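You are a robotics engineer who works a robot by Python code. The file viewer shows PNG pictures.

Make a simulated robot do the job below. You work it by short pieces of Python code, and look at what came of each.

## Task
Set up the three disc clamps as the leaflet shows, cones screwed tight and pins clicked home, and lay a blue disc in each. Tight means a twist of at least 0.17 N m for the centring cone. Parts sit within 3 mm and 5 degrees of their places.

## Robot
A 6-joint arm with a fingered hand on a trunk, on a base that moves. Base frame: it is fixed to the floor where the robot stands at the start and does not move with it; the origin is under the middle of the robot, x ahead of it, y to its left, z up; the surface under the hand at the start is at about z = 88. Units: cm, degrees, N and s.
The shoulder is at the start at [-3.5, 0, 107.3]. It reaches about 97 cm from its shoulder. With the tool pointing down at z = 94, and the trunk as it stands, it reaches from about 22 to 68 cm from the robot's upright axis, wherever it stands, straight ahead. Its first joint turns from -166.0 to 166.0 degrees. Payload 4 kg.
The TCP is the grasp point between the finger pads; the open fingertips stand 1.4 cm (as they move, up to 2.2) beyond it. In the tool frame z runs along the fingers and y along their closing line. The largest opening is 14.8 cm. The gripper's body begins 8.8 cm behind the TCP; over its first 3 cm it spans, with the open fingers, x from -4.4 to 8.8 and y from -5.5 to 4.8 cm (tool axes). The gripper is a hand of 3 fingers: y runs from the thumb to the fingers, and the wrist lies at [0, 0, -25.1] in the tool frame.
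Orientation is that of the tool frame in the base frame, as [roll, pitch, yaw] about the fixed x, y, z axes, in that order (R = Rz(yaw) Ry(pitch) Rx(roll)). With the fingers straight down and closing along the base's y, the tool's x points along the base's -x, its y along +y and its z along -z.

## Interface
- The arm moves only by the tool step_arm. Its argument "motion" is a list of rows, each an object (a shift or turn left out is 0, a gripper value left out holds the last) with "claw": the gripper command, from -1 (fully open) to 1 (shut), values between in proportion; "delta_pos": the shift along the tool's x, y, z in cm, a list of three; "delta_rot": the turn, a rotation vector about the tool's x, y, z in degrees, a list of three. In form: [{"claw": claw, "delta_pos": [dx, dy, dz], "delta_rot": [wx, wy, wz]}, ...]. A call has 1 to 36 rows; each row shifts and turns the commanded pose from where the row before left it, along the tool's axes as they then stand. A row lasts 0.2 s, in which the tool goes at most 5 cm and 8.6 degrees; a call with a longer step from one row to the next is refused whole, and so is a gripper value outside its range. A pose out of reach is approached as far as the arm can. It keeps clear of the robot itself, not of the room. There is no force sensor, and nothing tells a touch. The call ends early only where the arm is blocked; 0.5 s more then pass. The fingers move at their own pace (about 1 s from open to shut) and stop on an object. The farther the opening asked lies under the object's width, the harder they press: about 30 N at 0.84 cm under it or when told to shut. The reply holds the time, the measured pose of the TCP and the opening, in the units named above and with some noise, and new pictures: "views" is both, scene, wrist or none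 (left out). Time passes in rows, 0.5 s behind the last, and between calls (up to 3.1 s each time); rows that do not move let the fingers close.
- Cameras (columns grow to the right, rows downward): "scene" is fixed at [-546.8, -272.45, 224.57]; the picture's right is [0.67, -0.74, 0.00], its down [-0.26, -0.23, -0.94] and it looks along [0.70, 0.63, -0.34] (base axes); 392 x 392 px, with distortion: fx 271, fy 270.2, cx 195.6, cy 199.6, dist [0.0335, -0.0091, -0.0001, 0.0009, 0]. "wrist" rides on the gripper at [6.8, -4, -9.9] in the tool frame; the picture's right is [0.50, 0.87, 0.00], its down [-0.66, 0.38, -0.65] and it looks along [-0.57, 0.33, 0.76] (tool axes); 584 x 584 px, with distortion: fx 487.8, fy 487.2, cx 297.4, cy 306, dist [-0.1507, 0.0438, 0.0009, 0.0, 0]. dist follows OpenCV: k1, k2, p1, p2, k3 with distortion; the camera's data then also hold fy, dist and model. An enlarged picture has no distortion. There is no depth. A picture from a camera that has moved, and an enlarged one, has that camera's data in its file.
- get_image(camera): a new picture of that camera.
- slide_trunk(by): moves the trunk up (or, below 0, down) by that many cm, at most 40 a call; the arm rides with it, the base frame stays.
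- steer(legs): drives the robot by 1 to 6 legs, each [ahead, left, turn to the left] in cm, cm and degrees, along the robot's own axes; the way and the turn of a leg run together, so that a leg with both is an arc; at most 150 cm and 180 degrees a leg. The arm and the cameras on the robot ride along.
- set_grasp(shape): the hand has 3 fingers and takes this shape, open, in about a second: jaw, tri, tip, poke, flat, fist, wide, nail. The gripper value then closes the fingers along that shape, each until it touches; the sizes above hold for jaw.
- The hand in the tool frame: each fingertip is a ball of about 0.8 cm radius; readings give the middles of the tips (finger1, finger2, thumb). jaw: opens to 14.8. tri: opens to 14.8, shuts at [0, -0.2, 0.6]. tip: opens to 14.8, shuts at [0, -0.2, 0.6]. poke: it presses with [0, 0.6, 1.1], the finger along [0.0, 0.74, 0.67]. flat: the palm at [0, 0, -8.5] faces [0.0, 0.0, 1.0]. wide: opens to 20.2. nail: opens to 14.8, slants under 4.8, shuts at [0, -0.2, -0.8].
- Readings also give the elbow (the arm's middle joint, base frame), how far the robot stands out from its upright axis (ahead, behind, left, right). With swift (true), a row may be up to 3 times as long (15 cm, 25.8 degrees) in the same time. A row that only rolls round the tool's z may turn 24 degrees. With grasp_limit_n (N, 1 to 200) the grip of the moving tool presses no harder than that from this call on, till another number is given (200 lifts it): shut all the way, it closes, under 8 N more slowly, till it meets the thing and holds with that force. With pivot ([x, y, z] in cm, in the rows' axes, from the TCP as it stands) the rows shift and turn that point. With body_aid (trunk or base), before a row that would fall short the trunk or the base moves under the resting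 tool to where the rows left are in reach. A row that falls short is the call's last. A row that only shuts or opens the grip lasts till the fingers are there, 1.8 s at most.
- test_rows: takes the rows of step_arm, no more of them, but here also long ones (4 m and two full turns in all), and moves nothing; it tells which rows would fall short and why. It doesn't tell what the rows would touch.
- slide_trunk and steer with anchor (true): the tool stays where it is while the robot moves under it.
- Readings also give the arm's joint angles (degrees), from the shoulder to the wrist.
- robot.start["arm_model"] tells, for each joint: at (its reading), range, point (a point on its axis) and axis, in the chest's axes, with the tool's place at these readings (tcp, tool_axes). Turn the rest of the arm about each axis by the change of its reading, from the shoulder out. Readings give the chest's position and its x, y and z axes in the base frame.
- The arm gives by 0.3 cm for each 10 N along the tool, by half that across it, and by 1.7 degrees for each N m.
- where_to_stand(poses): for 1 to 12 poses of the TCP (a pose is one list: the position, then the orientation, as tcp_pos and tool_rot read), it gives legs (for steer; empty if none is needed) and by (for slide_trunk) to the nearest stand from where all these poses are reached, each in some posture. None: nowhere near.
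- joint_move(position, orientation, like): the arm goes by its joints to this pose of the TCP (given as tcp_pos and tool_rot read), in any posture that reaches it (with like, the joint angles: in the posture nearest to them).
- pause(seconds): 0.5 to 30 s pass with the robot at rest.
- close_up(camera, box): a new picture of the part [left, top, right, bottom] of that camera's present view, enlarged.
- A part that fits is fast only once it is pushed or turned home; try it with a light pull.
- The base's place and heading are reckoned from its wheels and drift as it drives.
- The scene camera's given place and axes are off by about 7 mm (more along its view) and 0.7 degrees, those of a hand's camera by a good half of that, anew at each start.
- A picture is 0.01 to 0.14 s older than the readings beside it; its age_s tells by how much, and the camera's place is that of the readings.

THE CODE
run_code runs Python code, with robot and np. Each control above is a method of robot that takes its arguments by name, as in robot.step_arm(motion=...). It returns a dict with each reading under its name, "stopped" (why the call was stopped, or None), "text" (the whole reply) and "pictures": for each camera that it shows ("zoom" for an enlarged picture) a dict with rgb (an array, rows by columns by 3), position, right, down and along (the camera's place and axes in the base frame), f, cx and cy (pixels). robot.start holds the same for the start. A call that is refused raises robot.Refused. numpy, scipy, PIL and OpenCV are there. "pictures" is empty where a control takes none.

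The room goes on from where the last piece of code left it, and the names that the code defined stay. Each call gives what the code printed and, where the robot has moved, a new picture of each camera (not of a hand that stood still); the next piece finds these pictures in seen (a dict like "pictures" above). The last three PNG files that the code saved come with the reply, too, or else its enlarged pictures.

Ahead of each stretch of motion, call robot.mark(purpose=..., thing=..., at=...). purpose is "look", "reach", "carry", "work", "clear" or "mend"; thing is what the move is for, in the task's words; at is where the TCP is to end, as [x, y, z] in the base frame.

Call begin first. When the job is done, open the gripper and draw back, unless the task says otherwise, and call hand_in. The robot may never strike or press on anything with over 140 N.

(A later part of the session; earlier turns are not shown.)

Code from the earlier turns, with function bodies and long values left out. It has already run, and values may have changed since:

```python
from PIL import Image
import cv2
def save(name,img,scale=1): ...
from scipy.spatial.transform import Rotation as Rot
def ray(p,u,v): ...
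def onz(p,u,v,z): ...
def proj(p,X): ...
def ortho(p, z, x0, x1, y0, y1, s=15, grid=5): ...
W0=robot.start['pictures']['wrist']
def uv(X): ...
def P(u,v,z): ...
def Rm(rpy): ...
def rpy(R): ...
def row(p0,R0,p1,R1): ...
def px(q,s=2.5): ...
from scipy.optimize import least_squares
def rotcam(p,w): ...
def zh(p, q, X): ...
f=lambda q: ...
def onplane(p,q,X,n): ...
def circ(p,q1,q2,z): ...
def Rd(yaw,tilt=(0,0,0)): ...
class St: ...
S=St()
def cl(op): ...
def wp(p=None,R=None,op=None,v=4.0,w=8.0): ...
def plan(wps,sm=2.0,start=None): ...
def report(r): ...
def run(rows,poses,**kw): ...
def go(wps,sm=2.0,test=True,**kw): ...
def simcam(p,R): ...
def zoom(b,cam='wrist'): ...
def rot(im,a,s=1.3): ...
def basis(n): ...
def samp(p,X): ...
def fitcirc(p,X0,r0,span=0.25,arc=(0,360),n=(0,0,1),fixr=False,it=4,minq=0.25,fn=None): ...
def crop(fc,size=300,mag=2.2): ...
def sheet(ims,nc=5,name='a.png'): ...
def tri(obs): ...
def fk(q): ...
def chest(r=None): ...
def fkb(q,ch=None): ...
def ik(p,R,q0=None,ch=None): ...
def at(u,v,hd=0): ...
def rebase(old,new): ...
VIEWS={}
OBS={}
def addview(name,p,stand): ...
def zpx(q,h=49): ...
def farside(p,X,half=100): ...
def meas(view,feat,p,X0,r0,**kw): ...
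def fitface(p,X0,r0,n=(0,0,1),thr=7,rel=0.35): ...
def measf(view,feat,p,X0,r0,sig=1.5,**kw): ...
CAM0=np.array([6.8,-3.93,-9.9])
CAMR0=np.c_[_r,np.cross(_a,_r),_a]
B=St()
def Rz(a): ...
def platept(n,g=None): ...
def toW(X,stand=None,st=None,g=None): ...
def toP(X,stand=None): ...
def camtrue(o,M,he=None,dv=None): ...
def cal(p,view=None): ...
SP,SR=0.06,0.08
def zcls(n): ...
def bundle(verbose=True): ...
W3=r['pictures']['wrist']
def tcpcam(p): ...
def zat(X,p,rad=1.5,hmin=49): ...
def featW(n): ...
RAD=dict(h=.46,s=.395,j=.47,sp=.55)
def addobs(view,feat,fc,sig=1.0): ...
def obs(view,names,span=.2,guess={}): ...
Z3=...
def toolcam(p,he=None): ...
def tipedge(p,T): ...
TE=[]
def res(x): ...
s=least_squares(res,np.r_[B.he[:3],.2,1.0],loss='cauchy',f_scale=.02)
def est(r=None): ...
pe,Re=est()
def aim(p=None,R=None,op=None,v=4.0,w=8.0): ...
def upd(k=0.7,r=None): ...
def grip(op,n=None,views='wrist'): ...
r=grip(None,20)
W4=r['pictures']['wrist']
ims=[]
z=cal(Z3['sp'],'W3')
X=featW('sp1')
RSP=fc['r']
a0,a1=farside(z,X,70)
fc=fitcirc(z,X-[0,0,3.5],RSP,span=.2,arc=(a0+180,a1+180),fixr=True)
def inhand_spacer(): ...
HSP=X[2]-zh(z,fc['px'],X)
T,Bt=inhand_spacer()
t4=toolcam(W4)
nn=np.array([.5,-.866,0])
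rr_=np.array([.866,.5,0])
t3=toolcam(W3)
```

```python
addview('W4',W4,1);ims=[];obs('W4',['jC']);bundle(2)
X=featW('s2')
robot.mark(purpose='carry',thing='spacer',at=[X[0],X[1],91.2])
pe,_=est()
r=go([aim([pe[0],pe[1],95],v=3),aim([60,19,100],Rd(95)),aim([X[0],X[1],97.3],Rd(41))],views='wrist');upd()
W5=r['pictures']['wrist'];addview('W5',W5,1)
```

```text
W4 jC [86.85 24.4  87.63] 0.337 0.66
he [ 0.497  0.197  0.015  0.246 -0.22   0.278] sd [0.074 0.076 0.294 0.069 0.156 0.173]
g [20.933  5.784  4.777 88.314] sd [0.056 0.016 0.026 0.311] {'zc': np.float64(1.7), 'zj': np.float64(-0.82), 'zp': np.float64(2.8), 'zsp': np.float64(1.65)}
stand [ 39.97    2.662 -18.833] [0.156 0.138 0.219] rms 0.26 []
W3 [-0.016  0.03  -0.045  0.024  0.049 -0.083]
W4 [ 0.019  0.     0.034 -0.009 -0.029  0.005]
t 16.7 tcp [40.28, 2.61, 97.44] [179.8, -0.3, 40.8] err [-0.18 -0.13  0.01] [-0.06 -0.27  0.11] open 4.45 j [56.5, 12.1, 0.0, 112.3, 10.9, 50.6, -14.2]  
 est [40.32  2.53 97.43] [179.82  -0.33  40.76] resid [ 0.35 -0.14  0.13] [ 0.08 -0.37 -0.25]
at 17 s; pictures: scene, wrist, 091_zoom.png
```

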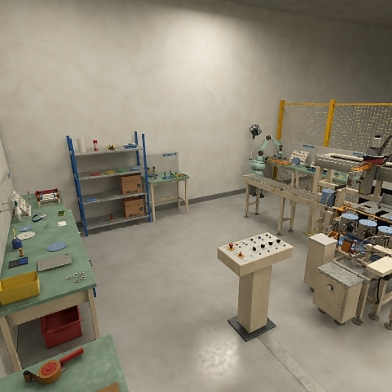

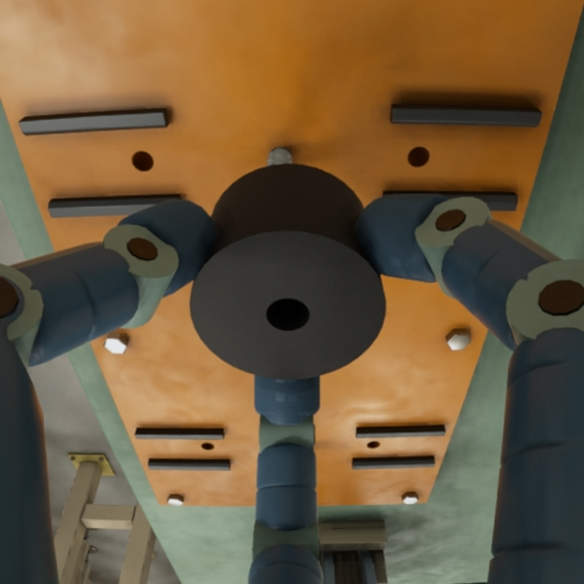

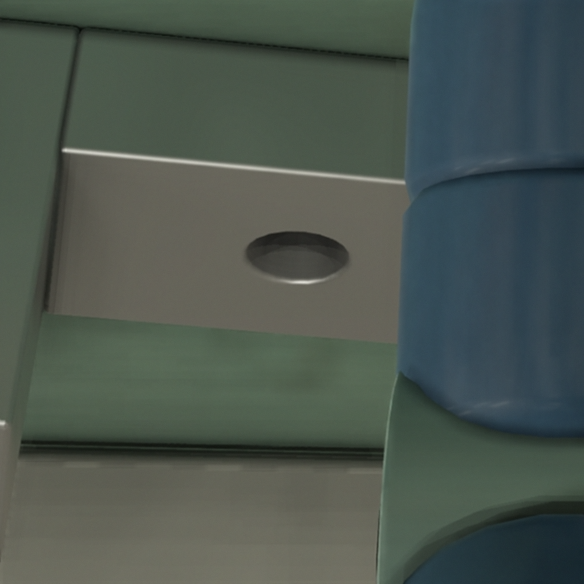

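```python
OBS.pop(('W4','jC'))
def coarse(p,X0,r,rng=.7,n=(0,0,1)):
    a,b=basis(n);g=np.arange(-rng,rng+1e-6,.04);t=np.linspace(0,2*np.pi,32,endpoint=False);D=np.outer(np.cos(t),a)+np.outer(np.sin(t),b)
    C=(np.array(X0)+g[:,None,None]*a+g[None,:,None]*b).reshape(-1,3)
    I1=samp(p,C[:,None]+D*(r-.06));I2=samp(p,C[:,None]+D*(r+.06));s=np.nan_to_num(np.sqrt(np.linalg.norm(I1-I2,axis=2))).mean(1);return C[s.argmax()]
def obs(view,names,rng=.6,guess={}):
    p=VIEWS[view]['raw']
    for n in names:
        X=guess[n] if n in guess else featW(n); z=cal(zat(X,p));r0=RAD['sp' if n[:2]=='sp' else n[0]]
        try:
            X=coarse(z,X,r0,rng)
            if n[0]=='s' and n[1]!='p': fc=measf(view,n,z,X,r0)
            else: fc=meas(view,n,z,X,r0,span=.1)
            if fc['inl']<0.55 or abs(fc['r']-r0)>.06: OBS.pop((view,n)); print('  dropped')
        except Exception as e: print(n,'failed',e)
im=Image.open('091_zoom.png');print(im.info)
ims=[];obs('W5',['h2n','h2f','h3n','h3f']);bundle(3)
T,Bt=inhand_spacer();sheet([cv2.resize(i,(300,300)) for i in ims],4)
def toolpose(view):
    p=VIEWS[view];dv=B.dv[view];M=Rot.from_rotvec(np.radians(dv[3:])).as_matrix()@p['M'];o,Mt=camtrue(p['o'],p['M'],dv=dv);R=M@CAMR0.T
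    return o-R@(CAM0+B.he[:3]),R
tp,tR=toolpose('W5');print('tool',tp,rpy(tR));print('bottom',tp+tR@Bt,'top',tp+tR@T,'stud',featW('s2'))
```

```text
Traceback (most recent call last):
  File "code25", line 17, in <module>
    im=Image.open('091_zoom.png');print(im.info)
FileNotFoundError: [Errno 2] No such file or directory: '091_zoom.png'
at 17 s; pictures: none, as the robot has not moved
```

```python
ims=[];obs('W5',['h2n','h2f','h3n','h3f']);bundle(3)
T,Bt=inhand_spacer();sheet([cv2.resize(i,(300,300)) for i in ims],4)
def toolpose(view):
    p=VIEWS[view];dv=B.dv[view];M=Rot.from_rotvec(np.radians(dv[3:])).as_matrix()@p['M'];o,Mt=camtrue(p['o'],p['M'],dv=dv);R=M@CAMR0.T
    return o-R@(CAM0+B.he[:3]),R
tp,tR=toolpose('W5');print('tool',tp,rpy(tR));print('bottom',tp+tR@Bt,'top',tp+tR@T,'stud',featW('s2'))
```

```text
W5 h2n [34.68  4.44 88.31] 0.466 0.97
W5 h2f [45.55  0.72 88.31] 0.464 0.93
W5 h3n [ 27.98 -15.15  88.31] 0.464 0.86
W5 h3f [ 38.81 -18.9   88.31] 0.469 0.88
he [ 0.478  0.161  0.004  0.201 -0.108  0.145] sd [0.061 0.058 0.294 0.057 0.118 0.136]
g [20.989  5.799  4.784 88.215] sd [0.047 0.014 0.025 0.305] {'zc': np.float64(1.7), 'zj': np.float64(-0.8), 'zp': np.float64(2.8), 'zsp': np.float64(1.69)}
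stand [ 40.028   2.5   -18.697] [0.094 0.08  0.169] rms 0.33 []
W2 [ 0.007 -0.062 -0.019  0.015 -0.     0.017]
W3 [ 0.008  0.04  -0.062  0.04   0.054 -0.087]
W5 [-0.016  0.019  0.059 -0.043  0.07   0.053]
hole [ 0.156  0.036 -0.85 ] 0.538 1.0 outer [ 0.159  0.032 -0.85 ] 2.439 0.9821428571428571 top [ 0.059  0.088 -0.727] bottom [0.057 0.082 2.815] 1.0
tool [40.36790286  2.4909856  97.46497289] [179.83287006  -0.3044278   40.83524598]
bottom [40.48160386  2.47013025 94.65098035] top [40.46625633  2.46223035 98.19241884] stud [40.02768543  2.49980365 92.99883143]
at 17 s; pictures: a.png
```

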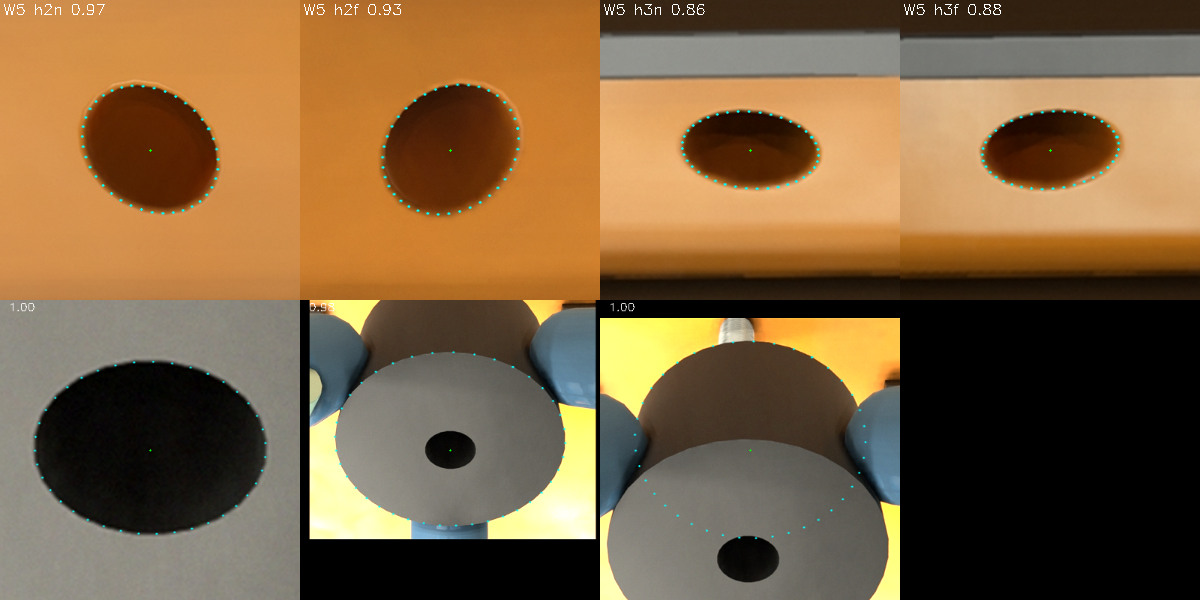

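```python
z=cal(Z3['sp'],'W3');X=featW('sp1');fc=fitcirc(z,X,2.49,span=.1,arc=farside(z,X,100));print(fc['r']);RSP=2.497;HSP=3.57
ims=[];T,Bt=inhand_spacer()
def circum(tips):
    t=np.array(tips)[:,:2];A=2*(t[1:]-t[0]);b=(t[1:]**2).sum(1)-(t[0]**2).sum();c=np.linalg.solve(A,b);return c.round(3),round(float(np.linalg.norm(t[0]-c)),3)
print(circum(S.last['fingertips']))
d=featW('s2')+[0,0,0.45]-(tp+tR@Bt);print(d)
r=go([wp(S.p+d,v=1.0)],sm=1.5,views='wrist');upd()
W6=r['pictures']['wrist'];addview('W6',W6,1)
ims=[];obs('W6',['h2n','h2f','h3n','h3f']);bundle(2)
T,Bt=inhand_spacer();tp,tR=toolpose('W6');print('tool',tp,rpy(tR));print('bottom',tp+tR@Bt,'top',tp+tR@T,'stud',featW('s2'))
sheet([cv2.resize(i,(300,300)) for i in ims],4)
```

```text
2.4877666139789048
hole [ 0.156  0.036 -0.85 ] 0.538 1.0 outer [ 0.159  0.032 -0.85 ] 2.439 0.9821428571428571 top [-0.017  0.129 -0.63 ] bottom [-0.015  0.121  2.94 ] 1.0
(array([-0.059,  0.144]), 2.875)
[-0.42508096  0.10671667 -1.076663  ]
t 17.8 tcp [39.79, 2.63, 96.35] [179.8, -0.2, 40.9] err [-0.24 -0.22 -0.01] [-0.12 -0.19  0.21] open 4.45 j [56.7, 12.4, 0.0, 113.9, 11.1, 48.7, -15.0]  
 est [39.82  2.7  96.41] [179.78  -0.2   40.9 ] resid [0.03 0.03 0.1 ] [-0.1  -0.04  0.07]
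W6 h2n [34.66  4.46 88.21] 0.471 0.97
W6 h2f [45.63  0.74 88.21] 0.47 0.94
W6 h3n [ 27.93 -15.46  88.21] 0.473 0.86
W6 h3f [ 38.91 -19.19  88.21] 0.476 0.89
he [ 0.458  0.203  0.007  0.23  -0.101  0.119] sd [0.059 0.055 0.294 0.05  0.112 0.13 ]
g [20.979  5.795  4.785 88.218] sd [0.041 0.012 0.024 0.301] {'zc': np.float64(1.7), 'zj': np.float64(-0.8), 'zp': np.float64(2.8), 'zsp': np.float64(1.68)}
stand [ 40.092   2.513 -18.662] [0.085 0.07  0.162] rms 0.32 []
W5 [ 0.026  0.072  0.058 -0.067  0.062  0.065]
W6 [-0.058 -0.066  0.016  0.053  0.024 -0.021]
hole [ 0.147  0.075 -0.85 ] 0.537 1.0 outer [ 0.149  0.07  -0.85 ] 2.437 0.9821428571428571 top [-0.032  0.171 -0.623] bottom [-0.029  0.162  2.947] 1.0
tool [39.84770806  2.73810246 96.43506257] [179.77549712  -0.22019123  40.88581952]
bottom [39.94773105  2.59580814 93.48847434] top [39.93181265  2.58852194 97.05844429] stud [40.09180567  2.51335155 93.00272481]
at 18 s; pictures: scene, wrist, a.png
```

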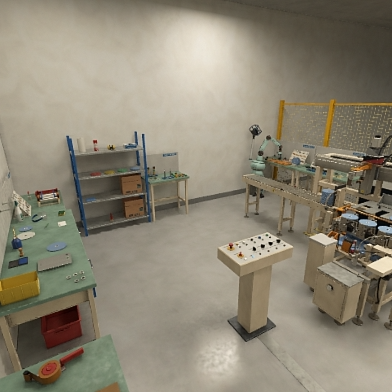

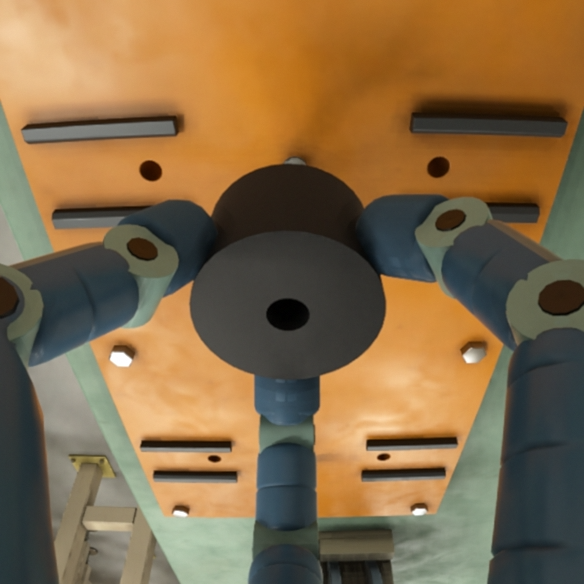

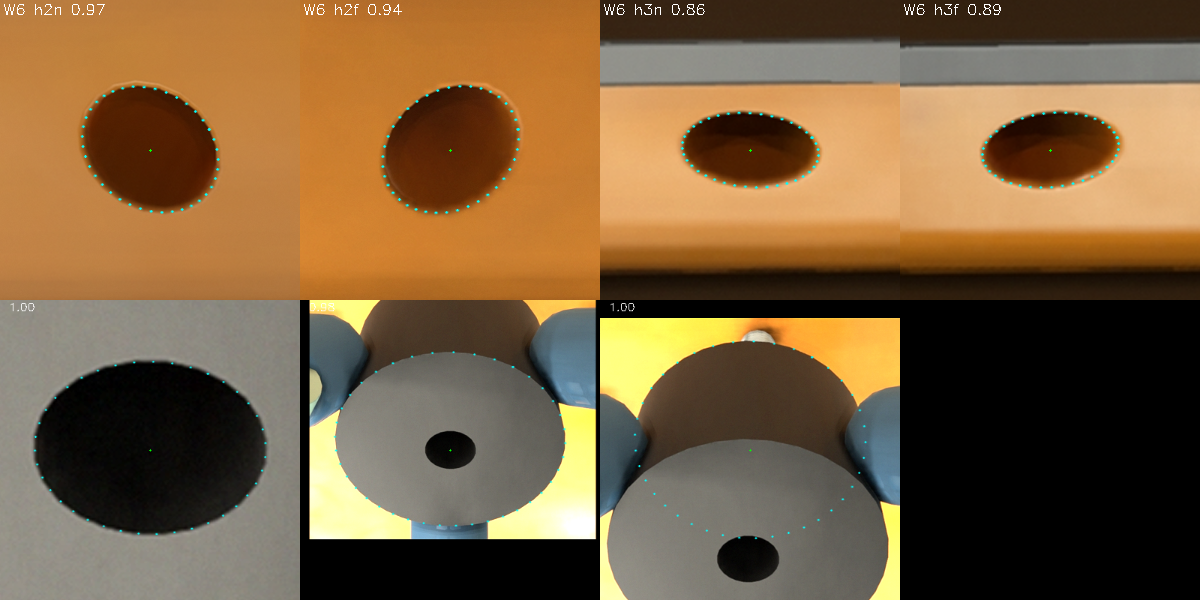

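```python
d=featW('s2')-(tp+tR@Bt);d[2]=0
pA=S.p+0.85*d+[0,0,-0.2];pB=pA+[0,0,-1.3]
r=go([wp(pA,v=.25),wp(pB,v=.6)],sm=1.0,views='wrist');upd();print(circum(r['fingertips']),r['fingertips'])
ims=[];T2,Bt2=inhand_spacer()
if abs(T2[2]-T[2])<0.1 and est()[0][2]<95.1:
    r=go([wp(pB+[0,0,-3.72],v=1.5)],sm=1.5,views='wrist');upd();print(circum(r['fingertips']),r['fingertips'])
    W7=r['pictures']['wrist'];addview('W7',W7,1);ims=[];T2,Bt2=inhand_spacer()
sheet(ims)
```

```text
t 19.1 tcp [39.85, 2.72, 94.84] [179.8, -0.2, 40.9] err [-0.3  -0.06 -0.02] [-0.12 -0.19  0.21] open 4.46 j [56.4, 13.9, 0.0, 114.7, 11.5, 46.4, -15.3]  
 est [39.85  2.64 94.91] [179.83  -0.19  40.88] resid [-0.08  0.02  0.03] [0.   0.03 0.01]
(array([-0.131,  0.099]), 2.834) [[2.37, 1.43, 0.5], [-2.6, 1.49, 0.51], [0.03, -2.73, 0.54]]
hole [ 0.142  0.069 -0.85 ] 0.538 1.0 outer [ 0.148  0.068 -0.85 ] 2.437 0.9642857142857143 top [-0.041  0.167 -0.616] bottom [-0.018  0.168  2.954] 1.0
t 20.2 tcp [39.96, 2.81, 91.19] [179.9, -0.2, 40.9] err [-0.19  0.03  0.05] [-0.05 -0.13  0.21] open 4.46 j [55.6, 17.7, 0.0, 116.5, 12.6, 40.9, -16.1]  
 est [39.89  2.74 91.12] [179.9   -0.23  40.88] resid [ 0.01  0.1  -0.07] [ 0.08  0.03 -0.  ]
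(array([-0.02 ,  0.168]), 2.899) [[2.59, 1.43, 0.48], [-2.6, 1.49, 0.51], [0.03, -2.73, 0.54]]
hole [ 0.15   0.167 -0.85 ] 0.51 0.5619047619047619 outer [ 0.154  0.077 -0.85 ] 2.438 0.9821428571428571 top [-0.174  0.345 -0.437] bottom [-0.087  0.188  3.133] 0.55
at 20 s; pictures: scene, wrist, a.png
```

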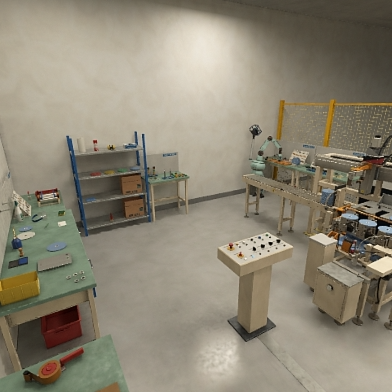

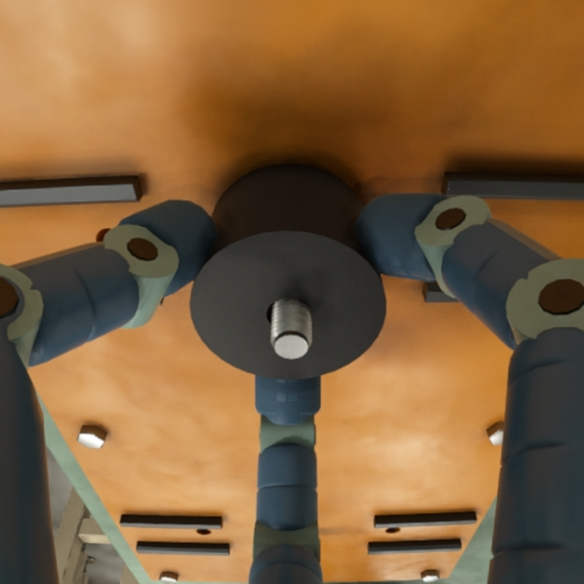

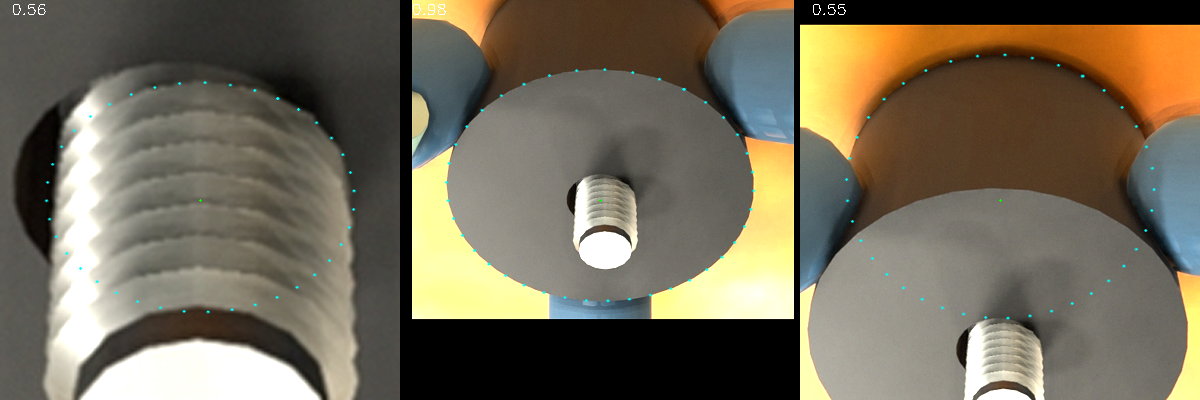

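```python
ims=[];obs('W7',['s2','h3n','h3f'],rng=.3);bundle(2)
c0_=cal(W0,'W0');X=toW(toP(onz(c0_,575,357,89.9),0));print(X)
robot.mark(purpose='clear',thing='spacer',at=[40,2.7,97])
pe,_=est()
r=go([wp(op=6.8),wp(S.p+[0,0,5.5],op=7.5,v=3)],sm=1.0,views='none') if False else None
robot.mark(purpose='reach',thing='spacer',at=[X[0],X[1],89])
r=go([wp(op=6.8),wp(S.p+[0,0,6.5],op=7.5,v=3),aim([X[0],X[1],99],Rd(110),op=8.5),wp(v=1)],views='wrist');upd()
W8=r['pictures']['wrist'];addview('W8',W8,1)
```

```text
W7 s2 [40.01  2.77 93.  ] 0.22 0.47
  dropped
W7 h3n [ 28.   -15.86  88.22] 0.452 0.43
  dropped
W7 h3f [ 39.21 -19.45  88.22] 0.444 0.34
  dropped
he [ 0.458  0.203  0.007  0.23  -0.101  0.119] sd [0.059 0.055 0.294 0.05  0.112 0.13 ]
g [20.979  5.795  4.785 88.218] sd [0.041 0.012 0.024 0.301] {'zc': np.float64(1.7), 'zj': np.float64(-0.8), 'zp': np.float64(2.8), 'zsp': np.float64(1.68)}
stand [ 40.092   2.513 -18.662] [0.085 0.07  0.162] rms 0.32 []
W5 [ 0.026  0.072  0.058 -0.067  0.062  0.065]
W6 [-0.058 -0.066  0.016  0.053  0.024 -0.021]
[46.58543758 39.29936567 89.9       ]
t 23.9 tcp [46.13, 39.3, 98.69] [-180.0, 0.0, 110.3] err [-0.72 -0.07 -0.31] [-0.05 -0.16  0.49] open 8.41 j [-3.5, -9.1, 0.0, 132.2, -0.8, 47.2, -16.6]  
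 est [46.21 39.41 98.81] [-1.7999e+02 -3.0000e-02  1.1019e+02] resid [-0.38  0.11 -0.19] [0.03 0.02 0.19]
at 24 s; pictures: scene, wrist, 116_zoom.png, 117_zoom.png, 118_zoom.png
```

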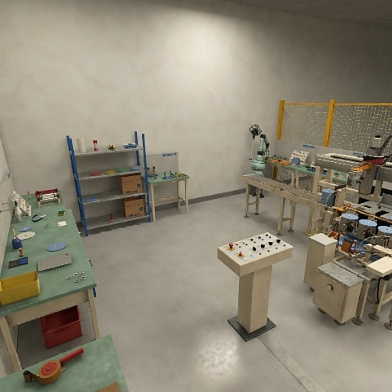

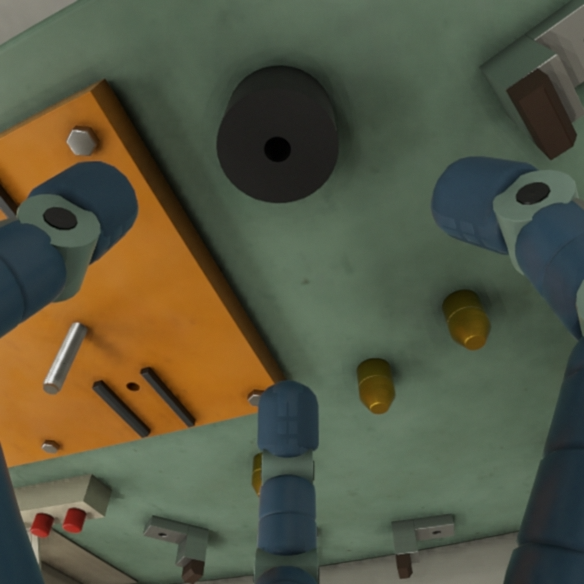

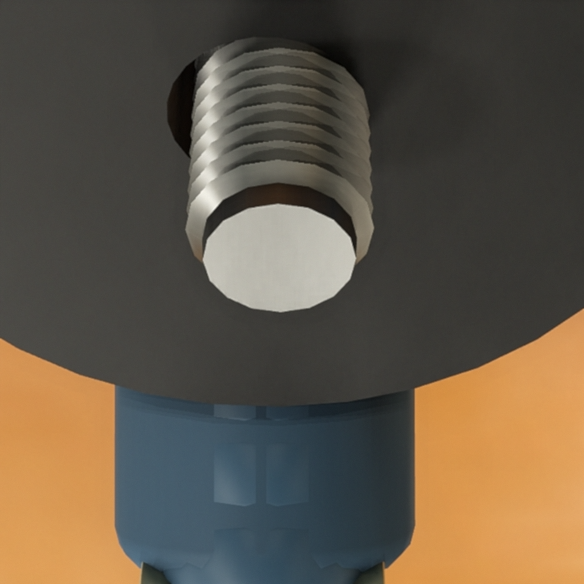

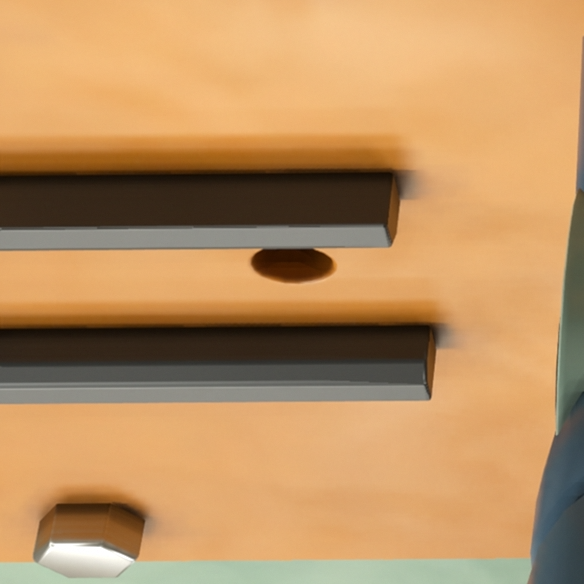

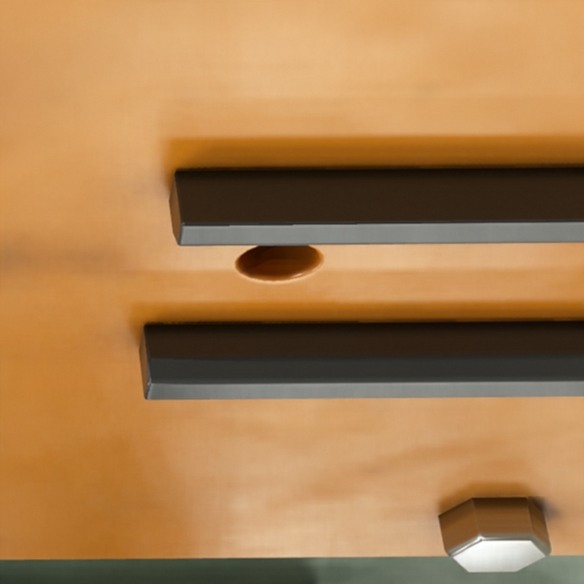

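```python
dR=Rot.from_rotvec(np.radians([-.1,-.05,.3]));S.R=dR.as_matrix()@S.R;S.Er=S.Er-dR.as_rotvec()
c8=cal(W8);ims=[]
obs('W8',['sp3','s1','h1f','jA','jC'],guess=dict(sp3=onz(c8,278,149,89.9)),rng=.4);bundle(1)
X=featW('sp3');print(X)
Z8=dict(c2=zoom([327,337,427,437]),c3=zoom([417,270,517,370]),F=zoom([444,10,584,170]))
sheet(ims);save('b.png',np.hstack([cv2.resize(Z8[k]['rgb'],(584,584)) for k in Z8]))
r=go([aim([X[0],X[1],92.5],Rd(110),op=7.5),aim([X[0],X[1],89.2],Rd(110),op=6.8,v=2)],views='none');upd()
r=grip(None,20);upd()
```

```text
W8 sp3 [45.69 39.42 89.9 ] 0.547 1.0
W8 s1 [46.64 22.79 93.  ] 0.387 0.86
W8 h1f [52.08 20.94 88.22] 0.449 0.88
W8 jA [69.11  2.62 87.42] 0.435 0.68
W8 jC [86.86 24.56 87.42] 0.434 0.72
he [ 0.445  0.215 -0.003  0.218 -0.112  0.096] sd [0.057 0.051 0.294 0.048 0.092 0.104]
g [21.02   5.807  4.809 88.144] sd [0.035 0.01  0.019 0.299] {'zc': np.float64(1.7), 'zj': np.float64(-0.79), 'zp': np.float64(2.8), 'zsp': np.float64(1.71)}
stand [ 40.073   2.481 -18.667] [0.076 0.065 0.129] rms 0.35 []
W8 [ 0.02  -0.038  0.093 -0.152 -0.014  0.061]
[45.78150806 39.26895554 89.84987719]
t 25.6 tcp [45.78, 39.1, 89.24] [180.0, 0.0, 110.1] err [-0.53 -0.16 -0.09] [ 0.06 -0.09  0.13] open 6.72 j [-2.9, 3.1, 0.0, 139.0, -0.9, 28.2, -17.0]  
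 est [45.8  39.14 89.24] [ 1.7999e+02 -3.0000e-02  1.1015e+02] resid [ 0.02 -0.13  0.04] [ 0.03 -0.    0.15]
t 26.9 tcp [45.79, 39.1, 89.23] [180.0, 0.0, 110.1] err [-0.52 -0.16 -0.1 ] [ 0.06 -0.09  0.13] open 4.33 j [-2.9, 3.1, 0.0, 139.0, -0.9, 28.2, -17.0]  
 tips [[2.51, 1.51, 0.63], [-2.55, 1.55, 0.64], [-0.01, -2.93, 0.62]]
 est [45.84 39.2  89.24] [-1.7999e+02 -5.0000e-02  1.1015e+02] resid [0.04 0.02 0.01] [0.03 0.03 0.04]
at 27 s; pictures: scene, wrist, a.png, b.png
```

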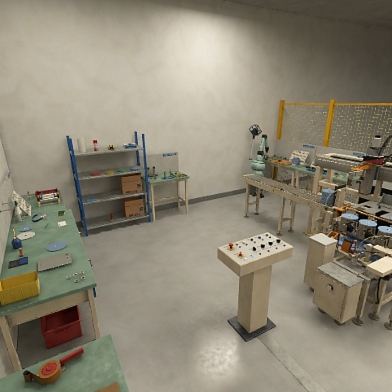

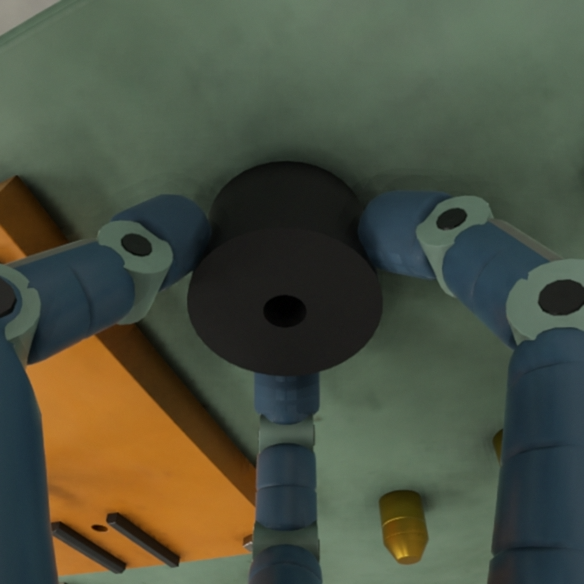

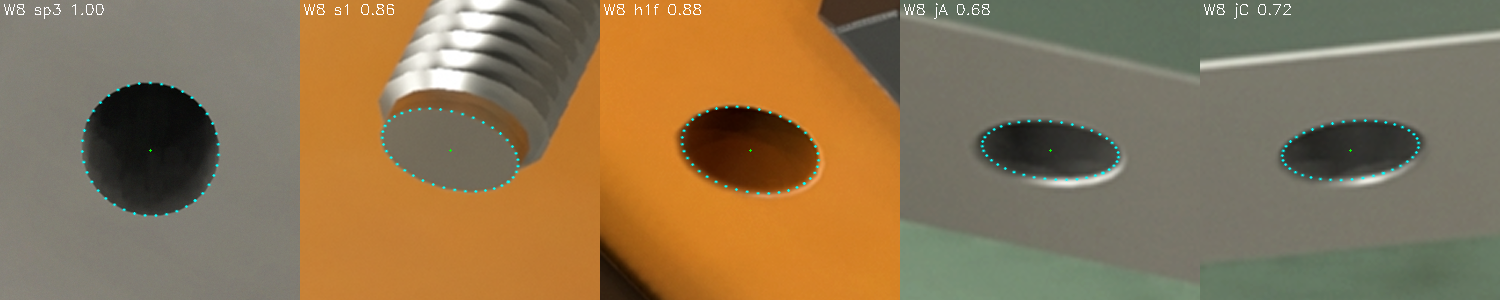

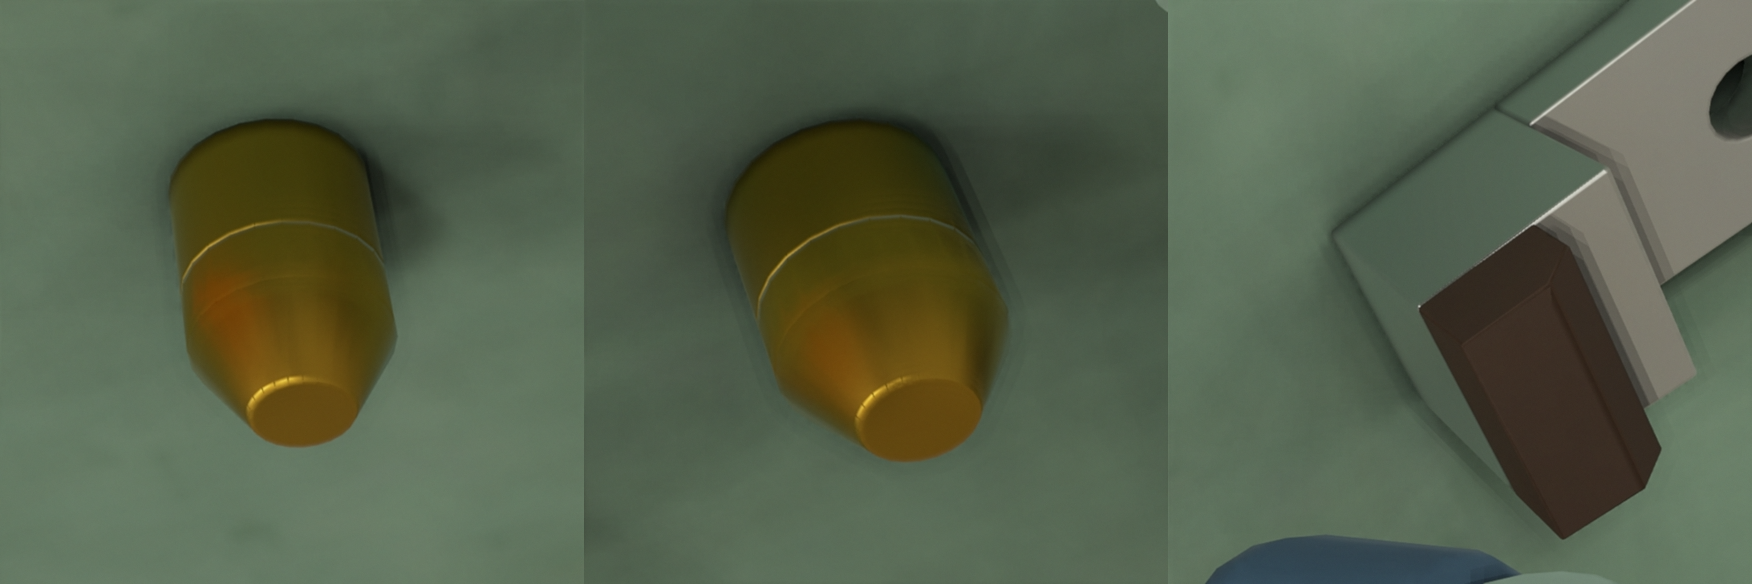

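```python
NV=[9]
def newview(r=None):
    r=r or S.last;n='W%d'%NV[0];NV[0]+=1;addview(n,r['pictures']['wrist'],S.stand);return n
def hold(rows,poses,n=1):
    return rows+[dict(claw=rows[-1]['claw'])]*n,poses+[poses[-1]]*n
def go(wps,sm=2.0,test=True,settle=0,**kw):
    rows,poses=plan(wps,sm)
    if test:
        n=len(rows); sel=sorted(set(np.linspace(0,n-1,min(n,36)).round().astype(int)))
        pp=[(S.p,S.R,0)]+[poses[i] for i in sel]
        t=robot.test_rows(motion=[row(a[0],a[1],b[0],b[1]) for a,b in zip(pp[:-1],pp[1:])])
        if 'every row is in reach' not in t['text']: raise RuntimeError(t['text'])
    if settle: rows,poses=hold(rows,poses,settle)
    return run(rows,poses,**kw)
X=featW('s3');pe,_=est()
robot.mark(purpose='carry',thing='spacer',at=[X[0],X[1],91.2])
r=go([aim([pe[0],pe[1],97],v=3),aim([43,27,100],Rd(95)),aim([X[0],X[1],99.5],Rd(41)),aim([X[0],X[1],96.8],Rd(41),v=1.5)],views='wrist',settle=1);upd()
v=newview();ims=[];obs(v,['h3n','h3f']);bundle(1)
T,Bt=inhand_spacer();tp,tR=toolpose(v);print('tool',tp,rpy(tR));print('bottom',tp+tR@Bt,'top',tp+tR@T,'stud',featW('s3'))
sheet([cv2.resize(i,(300,300)) for i in ims],5)
```

```text
t 31.4 tcp [33.13, -17.52, 96.81] [-179.9, 0.4, 40.7] err [-0.7  -0.15 -0.08] [-0.08  0.29 -0.14] open 4.34 j [73.1, 35.1, 0.0, 79.2, 10.1, 63.1, -28.5]  
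 est [ 33.18 -17.53  96.84] [-179.93    0.35   40.66] resid [-0.16 -0.1   0.04] [-0.18  0.31 -0.34]
W9 h3n [ 27.8  -15.53  88.14] 0.472 0.98
W9 h3f [ 38.83 -19.23  88.14] 0.46 0.9
he [ 0.443  0.214 -0.001  0.215 -0.136  0.135] sd [0.056 0.05  0.294 0.048 0.079 0.085]
g [21.006  5.803  4.805 88.169] sd [0.03  0.009 0.018 0.298] {'zc': np.float64(1.7), 'zj': np.float64(-0.79), 'zp': np.float64(2.8), 'zsp': np.float64(1.7)}
stand [ 40.063   2.506 -18.696] [0.061 0.057 0.101] rms 0.34 []
W9 [ 0.007 -0.026 -0.024 -0.019 -0.035 -0.065]
hole [ 0.111  0.077 -0.85 ] 0.539 1.0 outer [ 0.113  0.072 -0.85 ] 2.446 0.9174311926605505 top [-0.027  0.15  -0.675] bottom [-0.065  0.155  2.895] 1.0
tool [ 33.27213962 -17.53833757  96.86372112] [-179.9510178     0.34709464   40.61529378]
bottom [ 33.30868768 -17.7079172   93.9686456 ] top [ 33.35269721 -17.66781009  97.53835339] stud [ 33.32957081 -17.39144717  92.97396718]
at 31 s; pictures: scene, wrist, a.png
```

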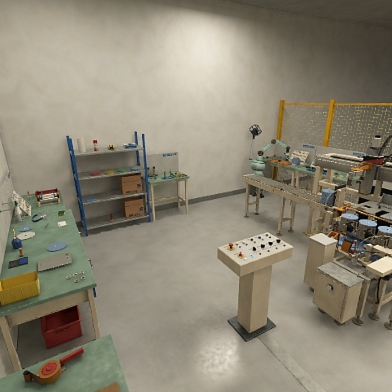

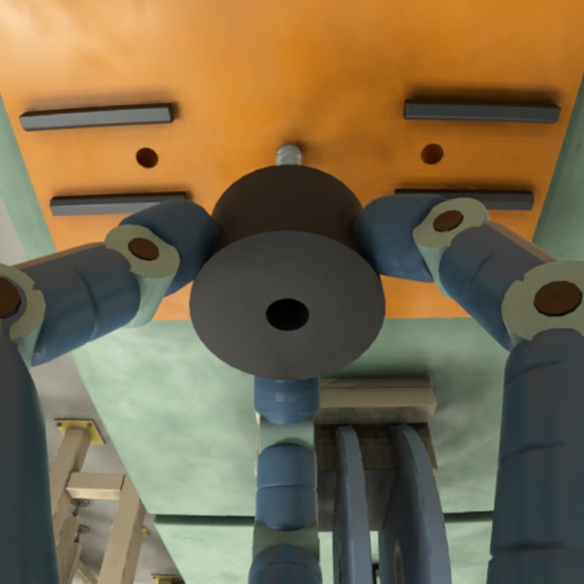

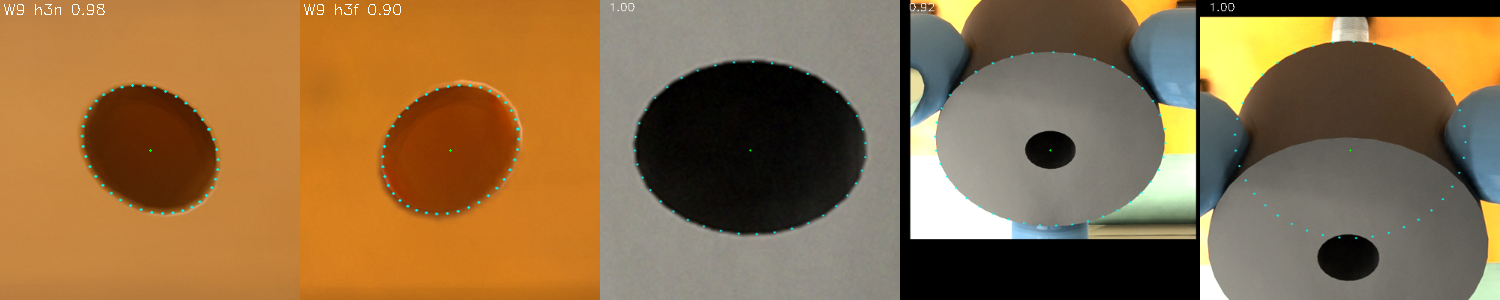

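```python
def qbundle(v):
    # pose of this view only, with the plate and the hand camera held
    p=VIEWS[v];names=[k[1] for k in OBS if k[0]==v];X=np.array([featW(n) for n in names]);ob=np.array([OBS[(v,n)] for n in names])
    def res(dv):
        o,M=camtrue(p['o'],p['M'],dv=dv);c=(X-o)@M;sg=np.hypot(0.0002,0.008/c[:,2])*ob[:,2]
        return np.r_[((c[:,:2]/c[:,2:]-ob[:,:2])/sg[:,None]).ravel(),dv[:3]/SP,dv[3:]/SR]
    s=least_squares(res,np.zeros(6),loss='soft_l1',f_scale=2.5);B.dv[v]=s.x;print(v,'dv',s.x.round(3),'res',np.abs(s.fun[:-6]).max().round(1))
def spacer_err(k,feats):
    global ims
    v=newview();ims=[];obs(v,feats,rng=.4);qbundle(v);T,Bt=inhand_spacer();tp,tR=toolpose(v);d=featW('s%d'%k)-(tp+tR@Bt);print('d',d.round(3));return d
def spacer_down(d):
    pA=S.p+0.9*np.r_[d[:2],0]+[0,0,min(d[2]+0.15,0)];pB=S.p+0.9*np.r_[d[:2],0]+[0,0,d[2]-1.0];pC=pB+[0,0,-3.78]
    r=go([wp(pA,v=.25),wp(pB,v=.6),wp(pC,v=1.5)],sm=1.0,views='wrist');upd()
d=featW('s3')-(tp+tR@Bt)
r=go([wp(S.p+d+[0,0,.4],v=.6)],sm=1.0,views='wrist',settle=1);upd()
d=spacer_err(3,['h3n','h3f'])
if np.linalg.norm(d[:2])<0.15: spacer_down(d)
```

```text
t 32.4 tcp [33.19, -17.21, 96.19] [-179.9, 0.4, 40.7] err [-0.66 -0.16 -0.11] [-0.08  0.29 -0.14] open 4.34 j [72.8, 34.8, 0.0, 80.6, 10.1, 61.9, -28.5]  
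 est [ 33.21 -17.16  96.25] [-179.95    0.38   40.68] resid [-0.04  0.03  0.01] [-0.09  0.1  -0.09]
W10 h3n [ 27.74 -15.47  88.17] 0.47 0.96
W10 h3f [ 38.74 -19.19  88.17] 0.457 0.89
W10 dv [ 0.068 -0.051 -0.008 -0.029 -0.048  0.005] res 0.2
hole [ 0.11   0.076 -0.85 ] 0.539 1.0 outer [ 0.111  0.073 -0.85 ] 2.447 0.956140350877193 top [-0.028  0.15  -0.674] bottom [-0.066  0.155  2.896] 1.0
d [-0.002 -0.07  -0.372]
t 34.1 tcp [33.09, -17.2, 91.16] [-179.9, 0.4, 40.7] err [-0.76 -0.09  0.01] [-0.08  0.29 -0.14] open 4.34 j [72.1, 38.3, 0.0, 83.3, 10.8, 55.6, -29.1]  
 est [ 33.16 -17.18  91.19] [179.98   0.36  40.72] resid [-0.06  0.05  0.1 ] [-0.06 -0.03  0.02]
at 34 s; pictures: scene, wrist, 142_zoom.png, 143_zoom.png, 144_zoom.png
```

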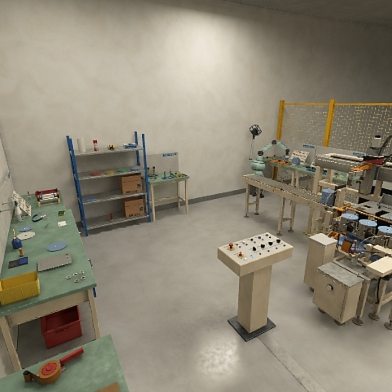

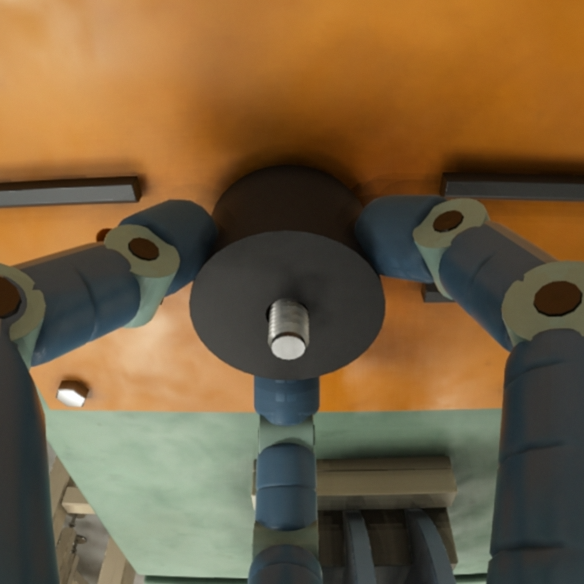

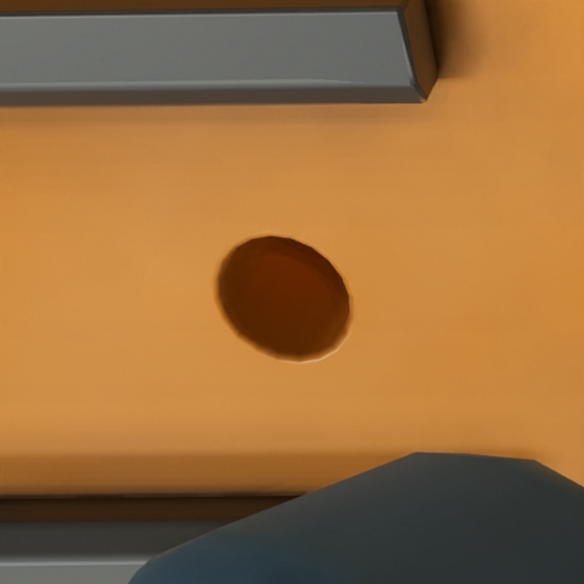

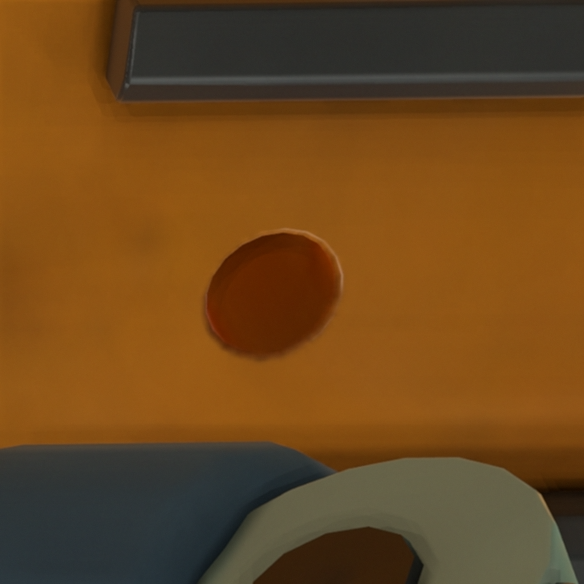

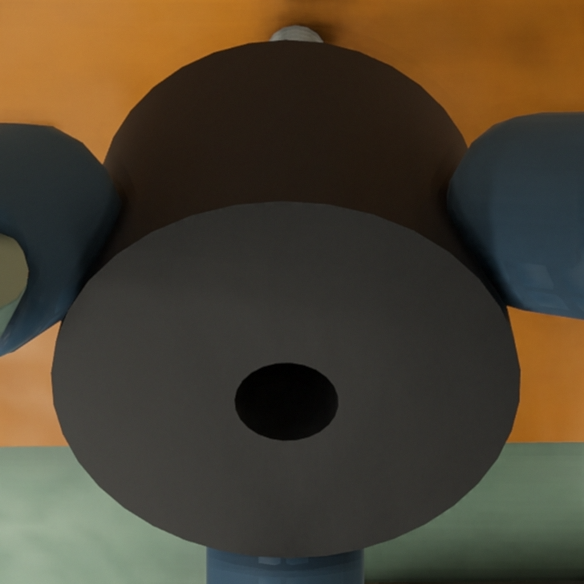

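```python
robot.mark(purpose='clear',thing='spacer',at=[33.3,-17.3,97.5])
r=go([wp(op=6.8),wp(S.p+[0,0,6.3],op=7.5,v=3)],sm=1.0,views='none')
X=featW('sp2');S.Ep=np.array([-.6,-.15,-.1]);S.Er=np.radians([0,0,.15])
robot.mark(purpose='reach',thing='spacer',at=[X[0],X[1],89.2])
r=go([aim([42,0,101],Rd(65)),aim([X[0],X[1],101],Rd(135),op=8.5)],views='wrist',settle=1);upd()
v=newview();ims=[];obs(v,['sp2','jD','jE'],rng=.6);bundle(1);X=featW('sp2');print(X)
W11=VIEWS[v]['raw'];V11=v
Z11=dict(D=zat(featW('jD'),W11,6),E=zat(featW('jE'),W11,6))
sheet(ims);save('b.png',np.hstack([W11['rgb']]+[cv2.resize(Z11[k]['rgb'],(584,584)) for k in Z11]))
if (v,'sp2') in OBS:
    r=go([aim([X[0],X[1],92.5],Rd(135),op=7.5),aim([X[0],X[1],89.2],Rd(135),op=6.8,v=2)],views='none');upd()
    r=grip(None,20);upd()
```

```text
t 35.8 tcp [33.11, -17.36, 97.25] [180.0, 0.4, 40.7] err [-0.74 -0.25 -0.2 ] [-0.16  0.23 -0.14] open 7.42 j [73.2, 34.3, 0.0, 79.7, 10.1, 63.3, -28.6]  
t 40.5 tcp [67.65, 47.85, 100.94] [-179.8, -0.1, 134.7] err [-0.36  0.   -0.16] [-0.07  0.21 -0.15] open 8.35 j [-11.8, 20.0, 0.0, 86.7, -2.3, 64.0, -32.5]  
 est [ 67.62  47.8  101.  ] [-1.7979e+02 -1.1000e-01  1.3470e+02] resid [0.21 0.1  0.  ] [-0.07  0.23 -0.3 ]
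W11 sp2 [67.33 47.88 89.87] 0.55 1.0
W11 jD [80.62 43.5  87.38] 0.464 0.99
W11 jE [91.68 38.31 87.38] 0.464 0.55
he [ 0.429  0.197 -0.012  0.214 -0.143  0.145] sd [0.055 0.049 0.294 0.047 0.073 0.076]
g [20.998  5.801  4.804 88.187] sd [0.027 0.008 0.018 0.297] {'zc': np.float64(1.7), 'zj': np.float64(-0.79), 'zp': np.float64(2.8), 'zsp': np.float64(1.65)}
stand [ 40.02    2.522 -18.707] [0.056 0.053 0.09 ] rms 0.32 []
W11 [ 0.048 -0.032  0.037 -0.027 -0.054  0.017]
[67.42800679 47.80423607 89.84106484]
t 42.1 tcp [67.41, 47.77, 89.27] [-179.8, -0.1, 134.6] err [-0.47 -0.11 -0.03] [-0.12  0.37 -0.46] open 6.74 j [-11.3, 28.2, 0.0, 94.2, -2.5, 48.3, -32.2]  
 est [67.38 47.74 89.26] [-1.7983e+02 -1.2000e-01  1.3458e+02] resid [-0.05 -0.07  0.06] [-0.04  0.21 -0.42]
t 43.4 tcp [67.41, 47.77, 89.27] [-179.8, -0.1, 134.6] err [-0.47 -0.11 -0.03] [-0.12  0.37 -0.46] open 4.29 j [-11.3, 28.2, 0.0, 94.2, -2.5, 48.3, -32.3]  
 tips [[2.67, 1.52, 0.64], [-2.61, 1.48, 0.55], [0.01, -2.88, 0.64]]
 est [67.42 47.81 89.24] [-1.7981e+02 -1.4000e-01  1.3461e+02] resid [ 0.02  0.05 -0.  ] [-0.01  0.09 -0.1 ]
at 43 s; pictures: scene, wrist, a.png, b.png
```

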